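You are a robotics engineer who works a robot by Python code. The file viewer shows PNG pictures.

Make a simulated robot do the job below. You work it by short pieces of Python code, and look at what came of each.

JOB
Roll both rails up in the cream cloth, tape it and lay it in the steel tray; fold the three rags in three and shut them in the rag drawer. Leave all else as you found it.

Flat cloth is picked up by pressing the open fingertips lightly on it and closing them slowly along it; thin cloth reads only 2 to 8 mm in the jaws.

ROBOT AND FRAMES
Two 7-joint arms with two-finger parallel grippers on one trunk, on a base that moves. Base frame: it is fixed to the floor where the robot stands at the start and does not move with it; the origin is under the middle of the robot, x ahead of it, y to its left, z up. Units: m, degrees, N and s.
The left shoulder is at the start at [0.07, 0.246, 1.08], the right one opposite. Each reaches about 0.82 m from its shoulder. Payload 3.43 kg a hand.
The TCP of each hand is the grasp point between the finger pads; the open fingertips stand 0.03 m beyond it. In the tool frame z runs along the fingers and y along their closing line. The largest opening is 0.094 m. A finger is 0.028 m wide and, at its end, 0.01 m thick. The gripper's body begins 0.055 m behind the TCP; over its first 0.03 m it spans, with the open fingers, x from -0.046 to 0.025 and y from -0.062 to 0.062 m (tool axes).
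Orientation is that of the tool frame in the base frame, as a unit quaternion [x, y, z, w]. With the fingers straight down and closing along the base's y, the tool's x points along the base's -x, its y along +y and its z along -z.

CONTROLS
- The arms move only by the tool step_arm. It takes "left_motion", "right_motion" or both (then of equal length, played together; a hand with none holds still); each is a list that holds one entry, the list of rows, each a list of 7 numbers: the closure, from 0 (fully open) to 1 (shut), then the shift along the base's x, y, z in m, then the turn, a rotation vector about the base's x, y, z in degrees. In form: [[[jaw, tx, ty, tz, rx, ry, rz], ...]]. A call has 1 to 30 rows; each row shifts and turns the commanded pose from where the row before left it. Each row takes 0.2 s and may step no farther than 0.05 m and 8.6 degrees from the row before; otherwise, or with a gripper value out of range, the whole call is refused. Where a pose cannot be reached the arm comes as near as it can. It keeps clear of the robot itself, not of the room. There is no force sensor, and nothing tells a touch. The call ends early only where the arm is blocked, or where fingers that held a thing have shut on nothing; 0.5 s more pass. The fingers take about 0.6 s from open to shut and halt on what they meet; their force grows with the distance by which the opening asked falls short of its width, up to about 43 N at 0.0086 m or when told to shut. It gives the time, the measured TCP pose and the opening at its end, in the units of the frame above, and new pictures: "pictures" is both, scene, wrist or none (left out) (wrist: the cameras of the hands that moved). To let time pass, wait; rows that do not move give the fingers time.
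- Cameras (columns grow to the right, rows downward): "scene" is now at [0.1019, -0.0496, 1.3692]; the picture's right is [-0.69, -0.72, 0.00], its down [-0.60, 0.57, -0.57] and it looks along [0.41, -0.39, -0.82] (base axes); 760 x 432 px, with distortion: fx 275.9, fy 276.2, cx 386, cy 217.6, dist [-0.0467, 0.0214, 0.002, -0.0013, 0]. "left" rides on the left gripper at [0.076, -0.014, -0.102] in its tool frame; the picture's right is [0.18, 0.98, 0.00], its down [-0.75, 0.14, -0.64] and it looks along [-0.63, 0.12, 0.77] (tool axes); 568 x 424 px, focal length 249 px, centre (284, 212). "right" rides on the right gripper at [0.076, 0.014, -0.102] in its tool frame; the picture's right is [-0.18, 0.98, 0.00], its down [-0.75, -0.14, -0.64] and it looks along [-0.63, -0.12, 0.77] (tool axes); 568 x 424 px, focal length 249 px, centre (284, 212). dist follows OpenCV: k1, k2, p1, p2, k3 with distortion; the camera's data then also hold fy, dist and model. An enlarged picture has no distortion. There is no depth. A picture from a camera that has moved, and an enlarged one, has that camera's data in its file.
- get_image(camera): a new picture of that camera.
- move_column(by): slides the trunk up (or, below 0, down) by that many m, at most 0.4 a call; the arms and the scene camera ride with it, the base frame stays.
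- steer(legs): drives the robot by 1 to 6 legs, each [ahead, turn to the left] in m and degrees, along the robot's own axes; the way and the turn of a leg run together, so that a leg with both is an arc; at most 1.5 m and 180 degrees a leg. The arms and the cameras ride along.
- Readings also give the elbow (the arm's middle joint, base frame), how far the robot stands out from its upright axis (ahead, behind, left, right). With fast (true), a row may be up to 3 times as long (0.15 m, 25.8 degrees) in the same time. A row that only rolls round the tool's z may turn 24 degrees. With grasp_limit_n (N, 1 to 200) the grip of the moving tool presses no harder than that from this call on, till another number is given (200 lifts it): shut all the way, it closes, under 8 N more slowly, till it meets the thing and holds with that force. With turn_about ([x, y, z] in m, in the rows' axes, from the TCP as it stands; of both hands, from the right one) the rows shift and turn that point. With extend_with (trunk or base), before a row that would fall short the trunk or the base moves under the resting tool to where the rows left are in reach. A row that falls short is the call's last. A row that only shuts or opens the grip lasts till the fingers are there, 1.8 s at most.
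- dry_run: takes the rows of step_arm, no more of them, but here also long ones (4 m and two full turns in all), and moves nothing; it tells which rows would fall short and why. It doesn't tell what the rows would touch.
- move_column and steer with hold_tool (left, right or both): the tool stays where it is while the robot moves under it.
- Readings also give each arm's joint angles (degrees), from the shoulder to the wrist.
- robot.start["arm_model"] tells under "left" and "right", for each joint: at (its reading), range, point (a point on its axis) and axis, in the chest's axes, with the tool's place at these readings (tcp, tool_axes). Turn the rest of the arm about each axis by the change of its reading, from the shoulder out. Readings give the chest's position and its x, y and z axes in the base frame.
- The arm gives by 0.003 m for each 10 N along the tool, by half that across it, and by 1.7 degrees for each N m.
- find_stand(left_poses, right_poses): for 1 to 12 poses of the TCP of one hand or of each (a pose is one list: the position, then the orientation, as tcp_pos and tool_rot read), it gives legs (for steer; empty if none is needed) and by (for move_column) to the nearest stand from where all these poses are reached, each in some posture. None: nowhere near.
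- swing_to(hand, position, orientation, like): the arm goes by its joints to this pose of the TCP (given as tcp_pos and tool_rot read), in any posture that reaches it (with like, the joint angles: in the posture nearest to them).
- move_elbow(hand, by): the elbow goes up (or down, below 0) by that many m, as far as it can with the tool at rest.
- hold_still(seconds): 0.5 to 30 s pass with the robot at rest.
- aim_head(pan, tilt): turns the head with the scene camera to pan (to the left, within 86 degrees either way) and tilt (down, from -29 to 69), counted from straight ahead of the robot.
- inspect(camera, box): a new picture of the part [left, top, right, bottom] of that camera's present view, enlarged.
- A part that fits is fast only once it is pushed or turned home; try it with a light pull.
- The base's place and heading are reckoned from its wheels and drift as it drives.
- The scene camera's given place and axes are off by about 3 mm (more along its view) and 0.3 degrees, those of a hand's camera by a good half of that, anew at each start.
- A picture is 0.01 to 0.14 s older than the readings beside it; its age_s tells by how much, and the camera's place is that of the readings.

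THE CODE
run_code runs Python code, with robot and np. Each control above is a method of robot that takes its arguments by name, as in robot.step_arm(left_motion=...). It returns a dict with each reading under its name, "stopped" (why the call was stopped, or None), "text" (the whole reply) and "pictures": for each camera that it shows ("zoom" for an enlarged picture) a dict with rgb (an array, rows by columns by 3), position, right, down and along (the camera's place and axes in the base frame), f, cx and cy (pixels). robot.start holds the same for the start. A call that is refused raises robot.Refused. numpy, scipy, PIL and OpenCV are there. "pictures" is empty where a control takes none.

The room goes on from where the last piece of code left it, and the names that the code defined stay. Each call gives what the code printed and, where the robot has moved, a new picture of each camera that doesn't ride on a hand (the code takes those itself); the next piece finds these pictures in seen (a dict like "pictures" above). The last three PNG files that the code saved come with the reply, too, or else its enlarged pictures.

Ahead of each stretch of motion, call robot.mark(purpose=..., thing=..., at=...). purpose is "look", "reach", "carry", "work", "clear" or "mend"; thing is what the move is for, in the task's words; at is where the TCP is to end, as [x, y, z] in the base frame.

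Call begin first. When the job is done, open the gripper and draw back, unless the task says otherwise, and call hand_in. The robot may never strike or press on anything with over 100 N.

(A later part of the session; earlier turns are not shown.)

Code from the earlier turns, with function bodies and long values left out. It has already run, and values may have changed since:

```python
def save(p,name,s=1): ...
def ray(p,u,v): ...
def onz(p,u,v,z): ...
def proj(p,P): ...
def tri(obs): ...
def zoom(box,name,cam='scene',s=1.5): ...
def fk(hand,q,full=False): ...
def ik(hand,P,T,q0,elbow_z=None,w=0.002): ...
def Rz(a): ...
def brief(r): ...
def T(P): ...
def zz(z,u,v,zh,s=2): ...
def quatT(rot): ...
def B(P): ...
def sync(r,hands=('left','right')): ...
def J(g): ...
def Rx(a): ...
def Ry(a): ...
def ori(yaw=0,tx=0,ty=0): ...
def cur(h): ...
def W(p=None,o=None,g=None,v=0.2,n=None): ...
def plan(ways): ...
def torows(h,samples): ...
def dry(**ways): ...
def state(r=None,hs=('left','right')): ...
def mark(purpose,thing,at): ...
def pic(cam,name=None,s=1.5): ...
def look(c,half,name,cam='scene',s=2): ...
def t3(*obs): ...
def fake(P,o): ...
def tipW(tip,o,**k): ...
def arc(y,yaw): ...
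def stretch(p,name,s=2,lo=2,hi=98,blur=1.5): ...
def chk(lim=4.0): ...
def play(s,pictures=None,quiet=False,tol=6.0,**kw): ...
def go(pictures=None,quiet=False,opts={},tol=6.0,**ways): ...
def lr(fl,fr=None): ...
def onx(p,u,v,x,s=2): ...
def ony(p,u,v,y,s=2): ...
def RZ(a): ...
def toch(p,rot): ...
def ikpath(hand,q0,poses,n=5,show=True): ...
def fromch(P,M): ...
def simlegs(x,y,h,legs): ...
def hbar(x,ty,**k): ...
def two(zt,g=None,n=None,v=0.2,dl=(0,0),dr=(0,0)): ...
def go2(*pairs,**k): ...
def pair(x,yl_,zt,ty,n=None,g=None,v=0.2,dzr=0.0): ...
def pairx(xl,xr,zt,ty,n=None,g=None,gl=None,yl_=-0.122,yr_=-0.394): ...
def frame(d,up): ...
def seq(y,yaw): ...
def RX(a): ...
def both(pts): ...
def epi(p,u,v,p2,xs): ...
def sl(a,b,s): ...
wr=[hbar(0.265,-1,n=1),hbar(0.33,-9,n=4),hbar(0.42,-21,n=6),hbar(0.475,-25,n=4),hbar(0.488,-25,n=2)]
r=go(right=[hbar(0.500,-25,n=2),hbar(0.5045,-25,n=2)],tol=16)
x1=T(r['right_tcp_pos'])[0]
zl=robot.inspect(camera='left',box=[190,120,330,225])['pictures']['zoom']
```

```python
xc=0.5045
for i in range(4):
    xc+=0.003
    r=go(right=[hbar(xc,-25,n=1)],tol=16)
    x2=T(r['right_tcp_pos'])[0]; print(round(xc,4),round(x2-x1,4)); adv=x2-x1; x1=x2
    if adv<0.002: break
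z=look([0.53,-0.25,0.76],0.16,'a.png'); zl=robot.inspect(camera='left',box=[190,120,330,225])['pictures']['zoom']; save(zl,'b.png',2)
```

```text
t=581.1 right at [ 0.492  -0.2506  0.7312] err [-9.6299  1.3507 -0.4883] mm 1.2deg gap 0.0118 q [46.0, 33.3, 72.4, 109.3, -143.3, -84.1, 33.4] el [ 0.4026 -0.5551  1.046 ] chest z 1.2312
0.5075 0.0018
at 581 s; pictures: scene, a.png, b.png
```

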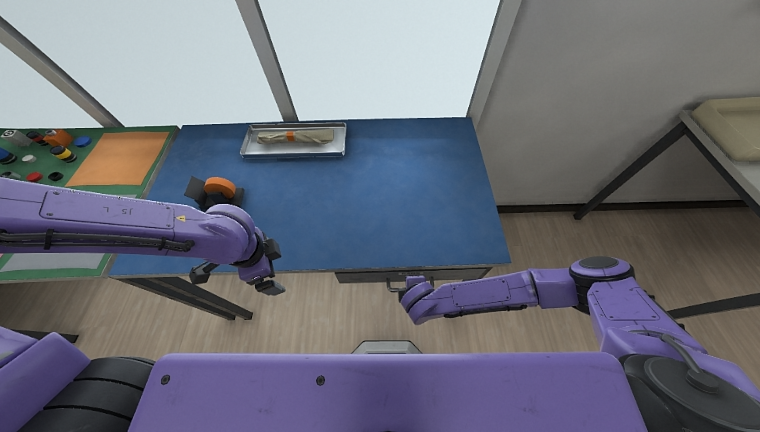

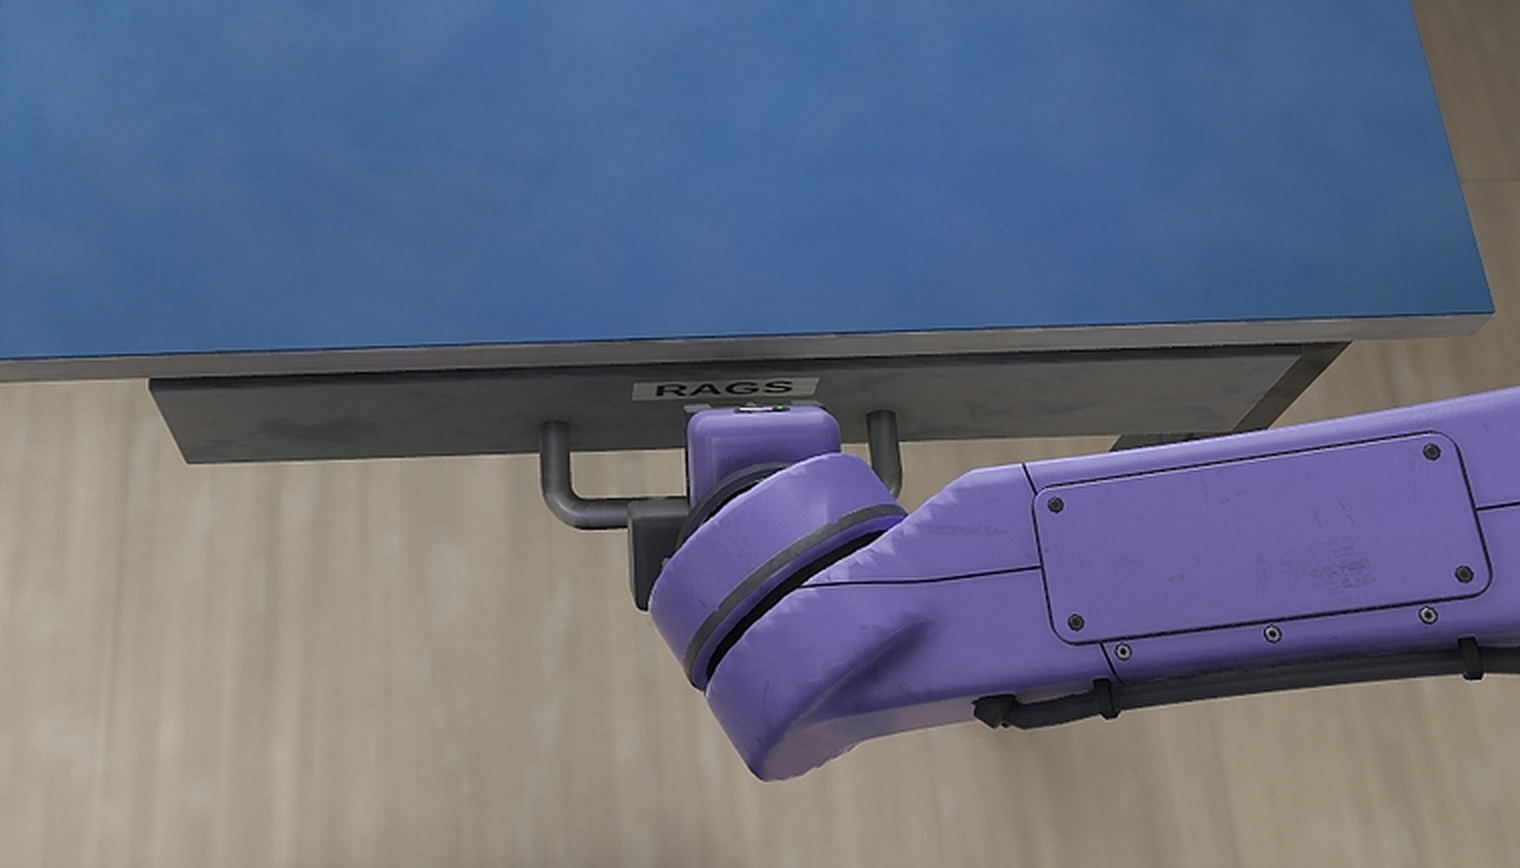

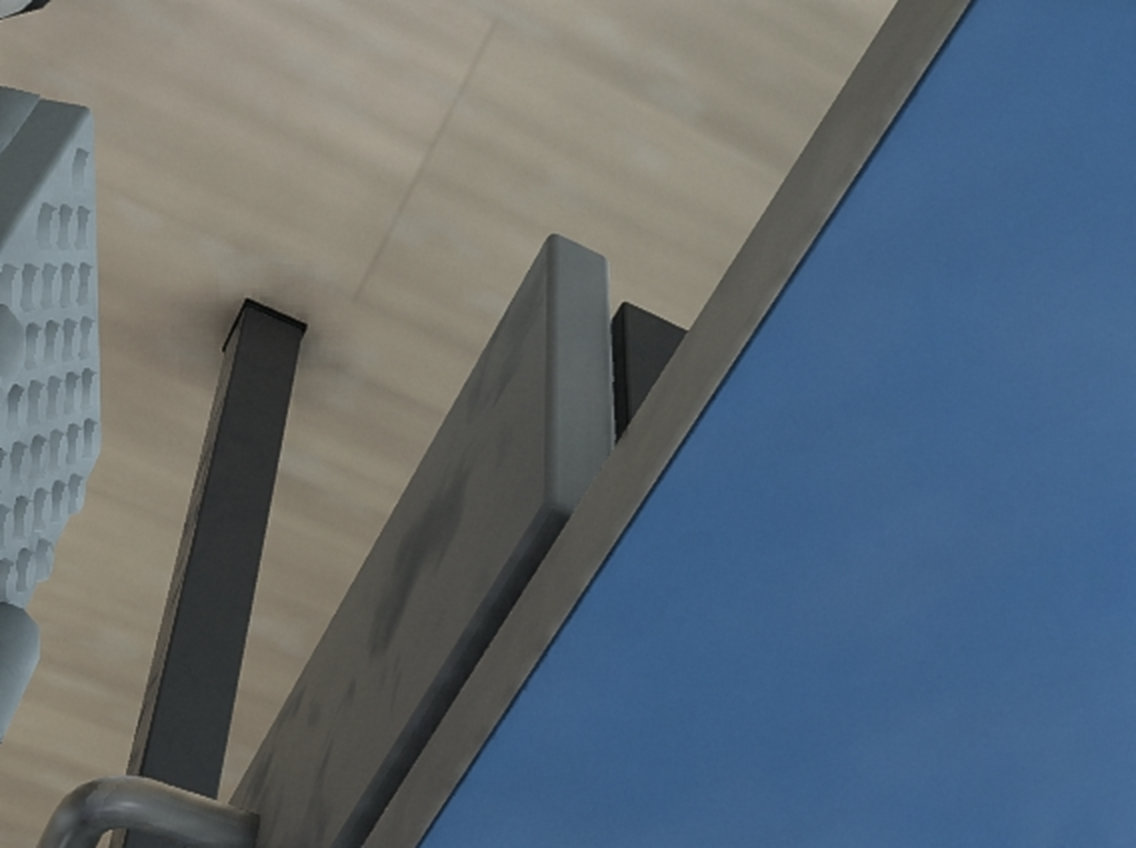

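```python
xc+=0.002
r=go(right=[hbar(xc,-25,n=1)],tol=16)
x2=T(r['right_tcp_pos'])[0]; print(round(xc,4),round(x2-x1,4)); x1=x2
zl=robot.inspect(camera='left',box=[190,120,330,225])['pictures']['zoom']; save(zl,'b.png',2)
```

```text
t=581.4 right at [ 0.492  -0.2506  0.7312] err [-11.534    1.3788  -0.4883] mm 1.2deg gap 0.0118 q [46.0, 33.4, 72.4, 109.3, -143.3, -84.1, 33.3] el [ 0.4028 -0.5561  1.046 ] chest z 1.2311
0.5095 0.0001
at 581 s; pictures: scene, b.png
```

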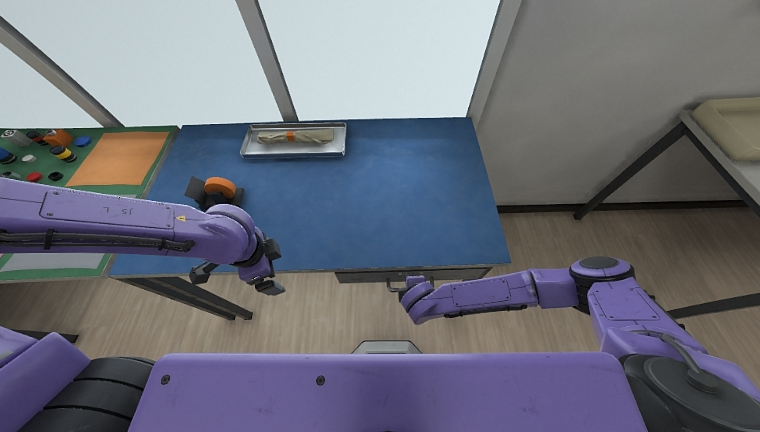

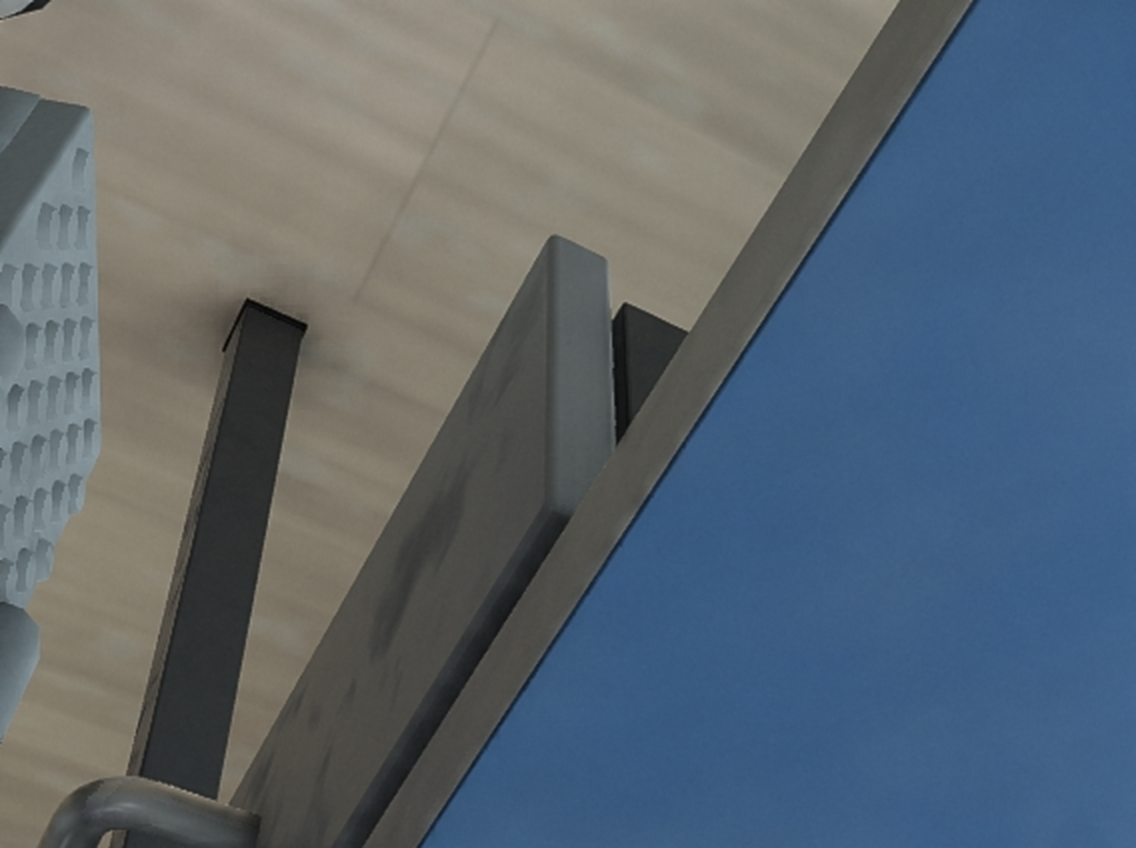

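```python
ob=ori(90,ty=-25); db=ob.apply([0,0,1]); tb=np.array([0.4985,-0.252,0.719])+0.016*db
wr=[hbar(0.499,-25,n=1),hbar(0.4985,-25,g=0.026,n=2),tipW(tb-0.05*db,ob,n=3),tipW([0.455,-0.28,0.82],ori(88,ty=-10),g=0.06,n=3),tipW([0.46,-0.34,0.89],ori(80,ty=2),g=0.094,n=3)]
dry(right=wr)
mark('clear','rag drawer',[0.46,-0.34,0.92])
r=go(right=wr,tol=10)
z=look([0.53,-0.25,0.76],0.16,'a.png'); zl=robot.inspect(camera='left',box=[190,120,330,225])['pictures']['zoom']; save(zl,'b.png',2)
z2=look([1.03,0.13,0.82],0.13,'c.png')
```

```text
dry 12 rows: every row is in reach
t=586.0 right at [ 0.4599 -0.3386  0.9195] err [-1.1237  1.3764 -0.4817] mm 0.5deg gap 0.0939 q [62.6, 61.1, 90.2, 138.9, -83.0, -101.8, 28.7] el [ 0.3672 -0.6583  1.1549] chest z 1.2307
at 586 s; pictures: scene, a.png, b.png, c.png
```

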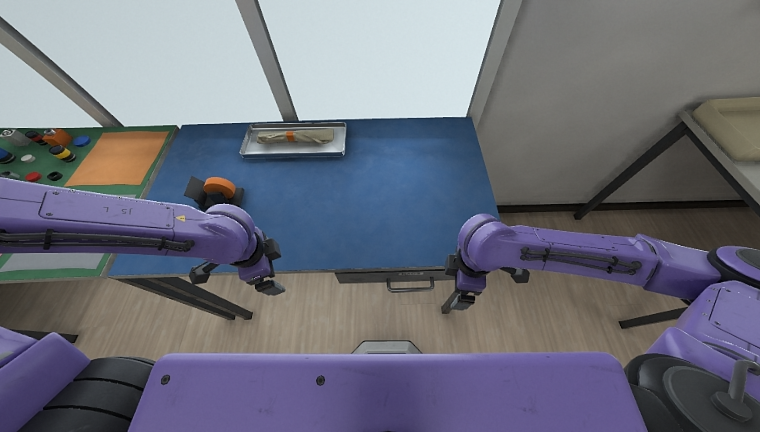

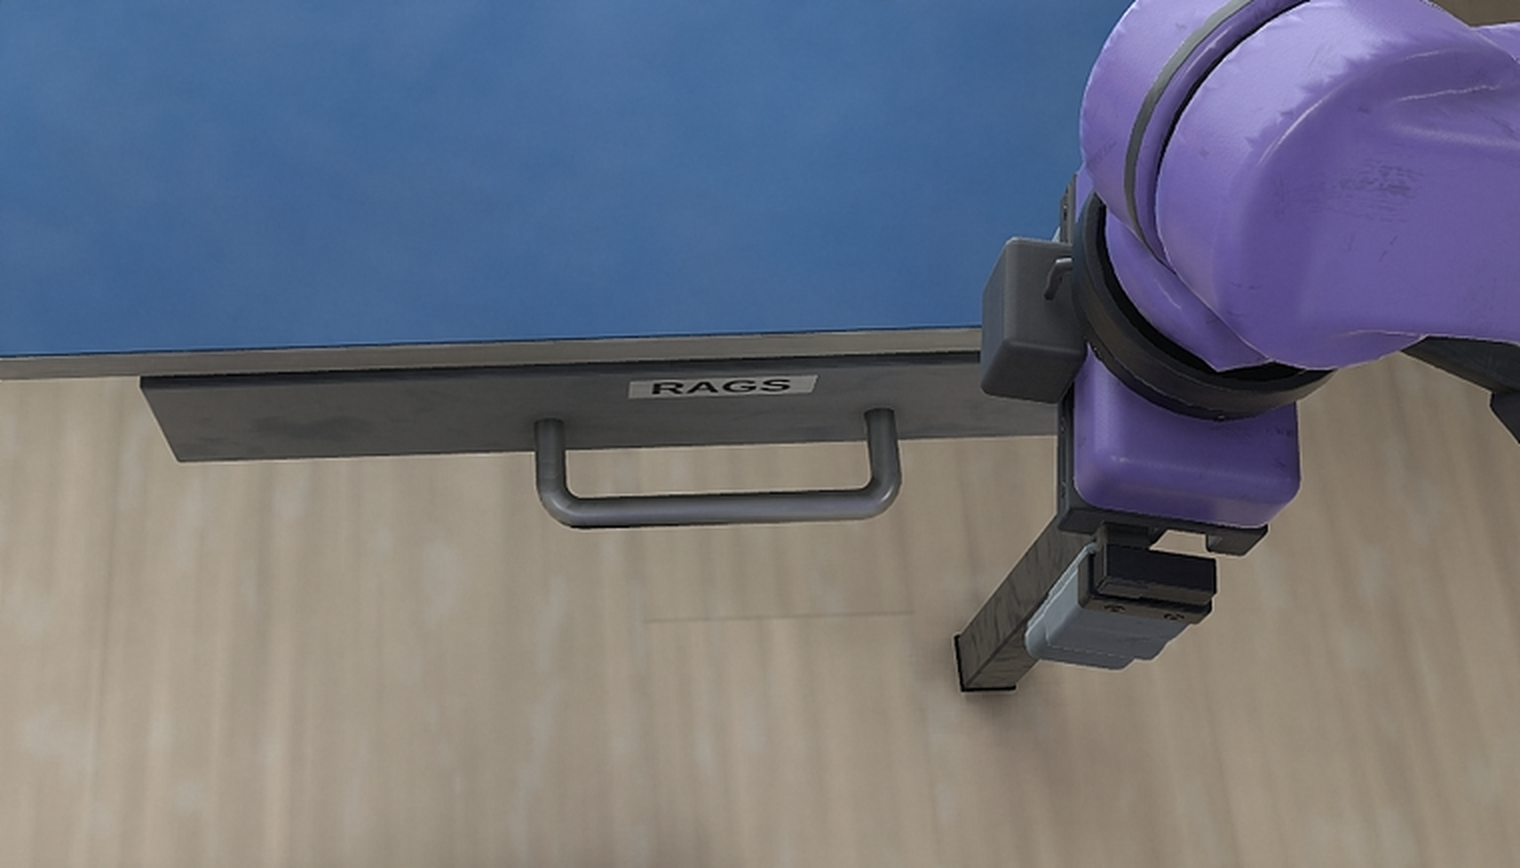

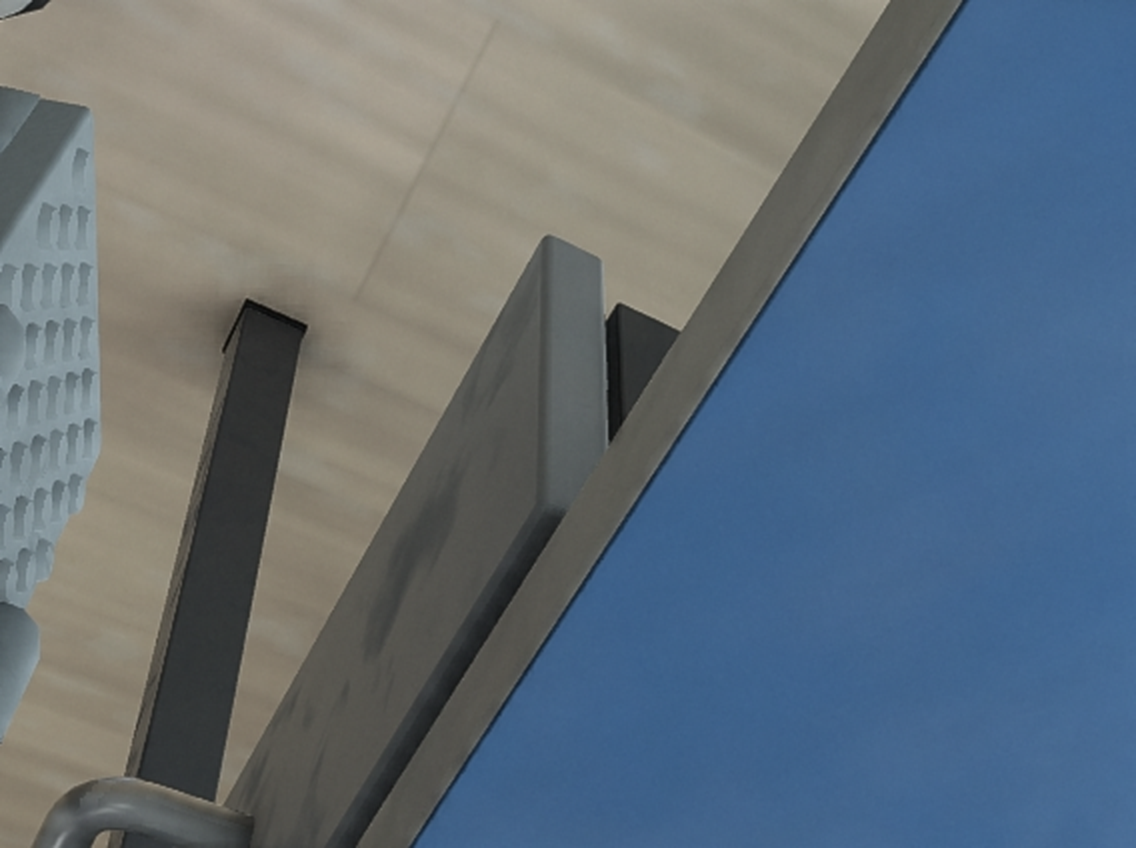

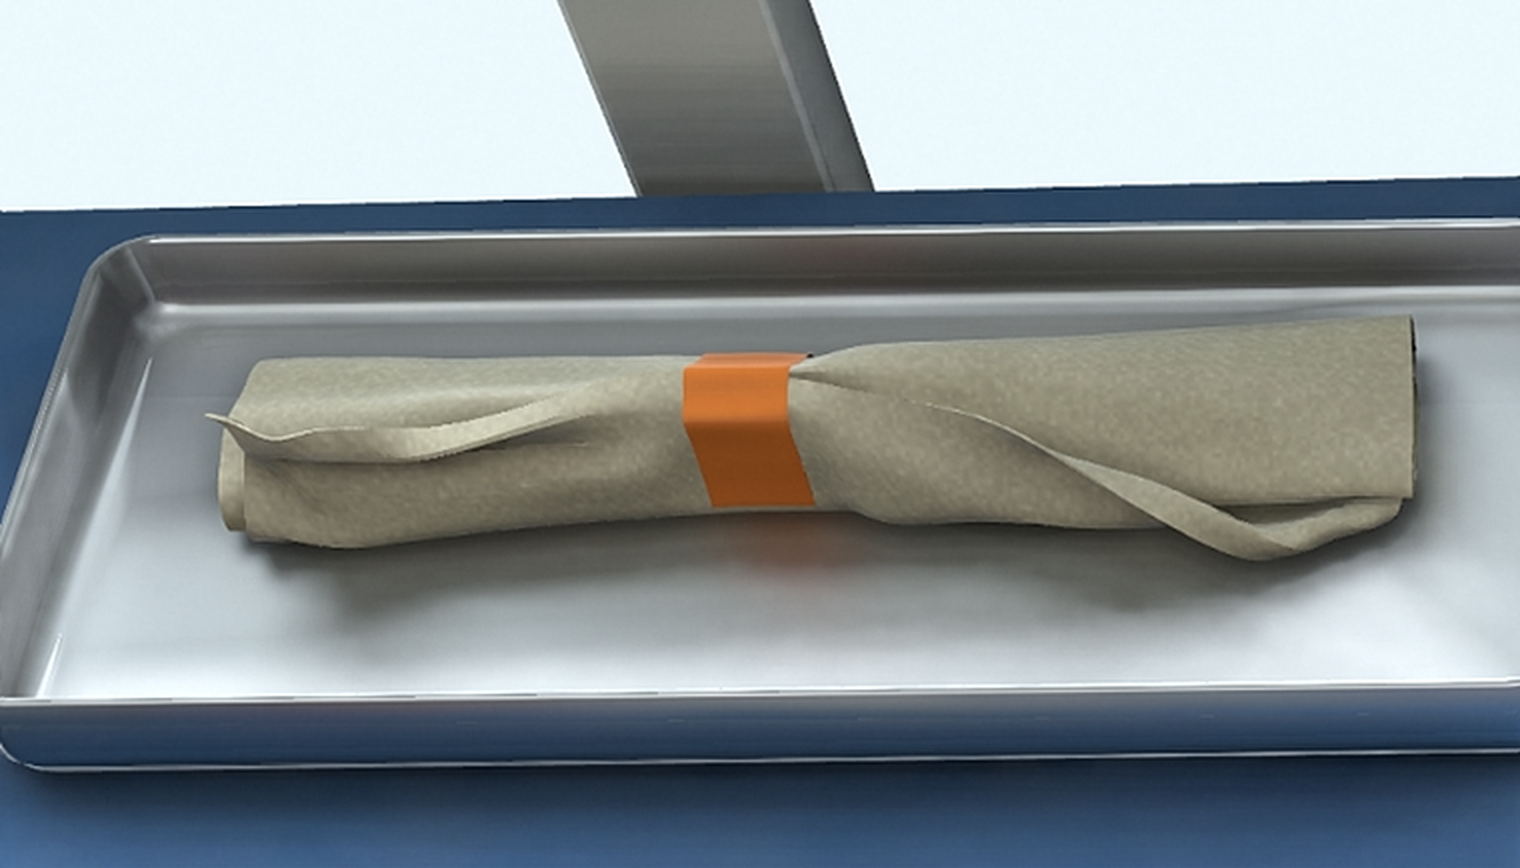

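Request:
hand_in()

```text
Handed in.
```

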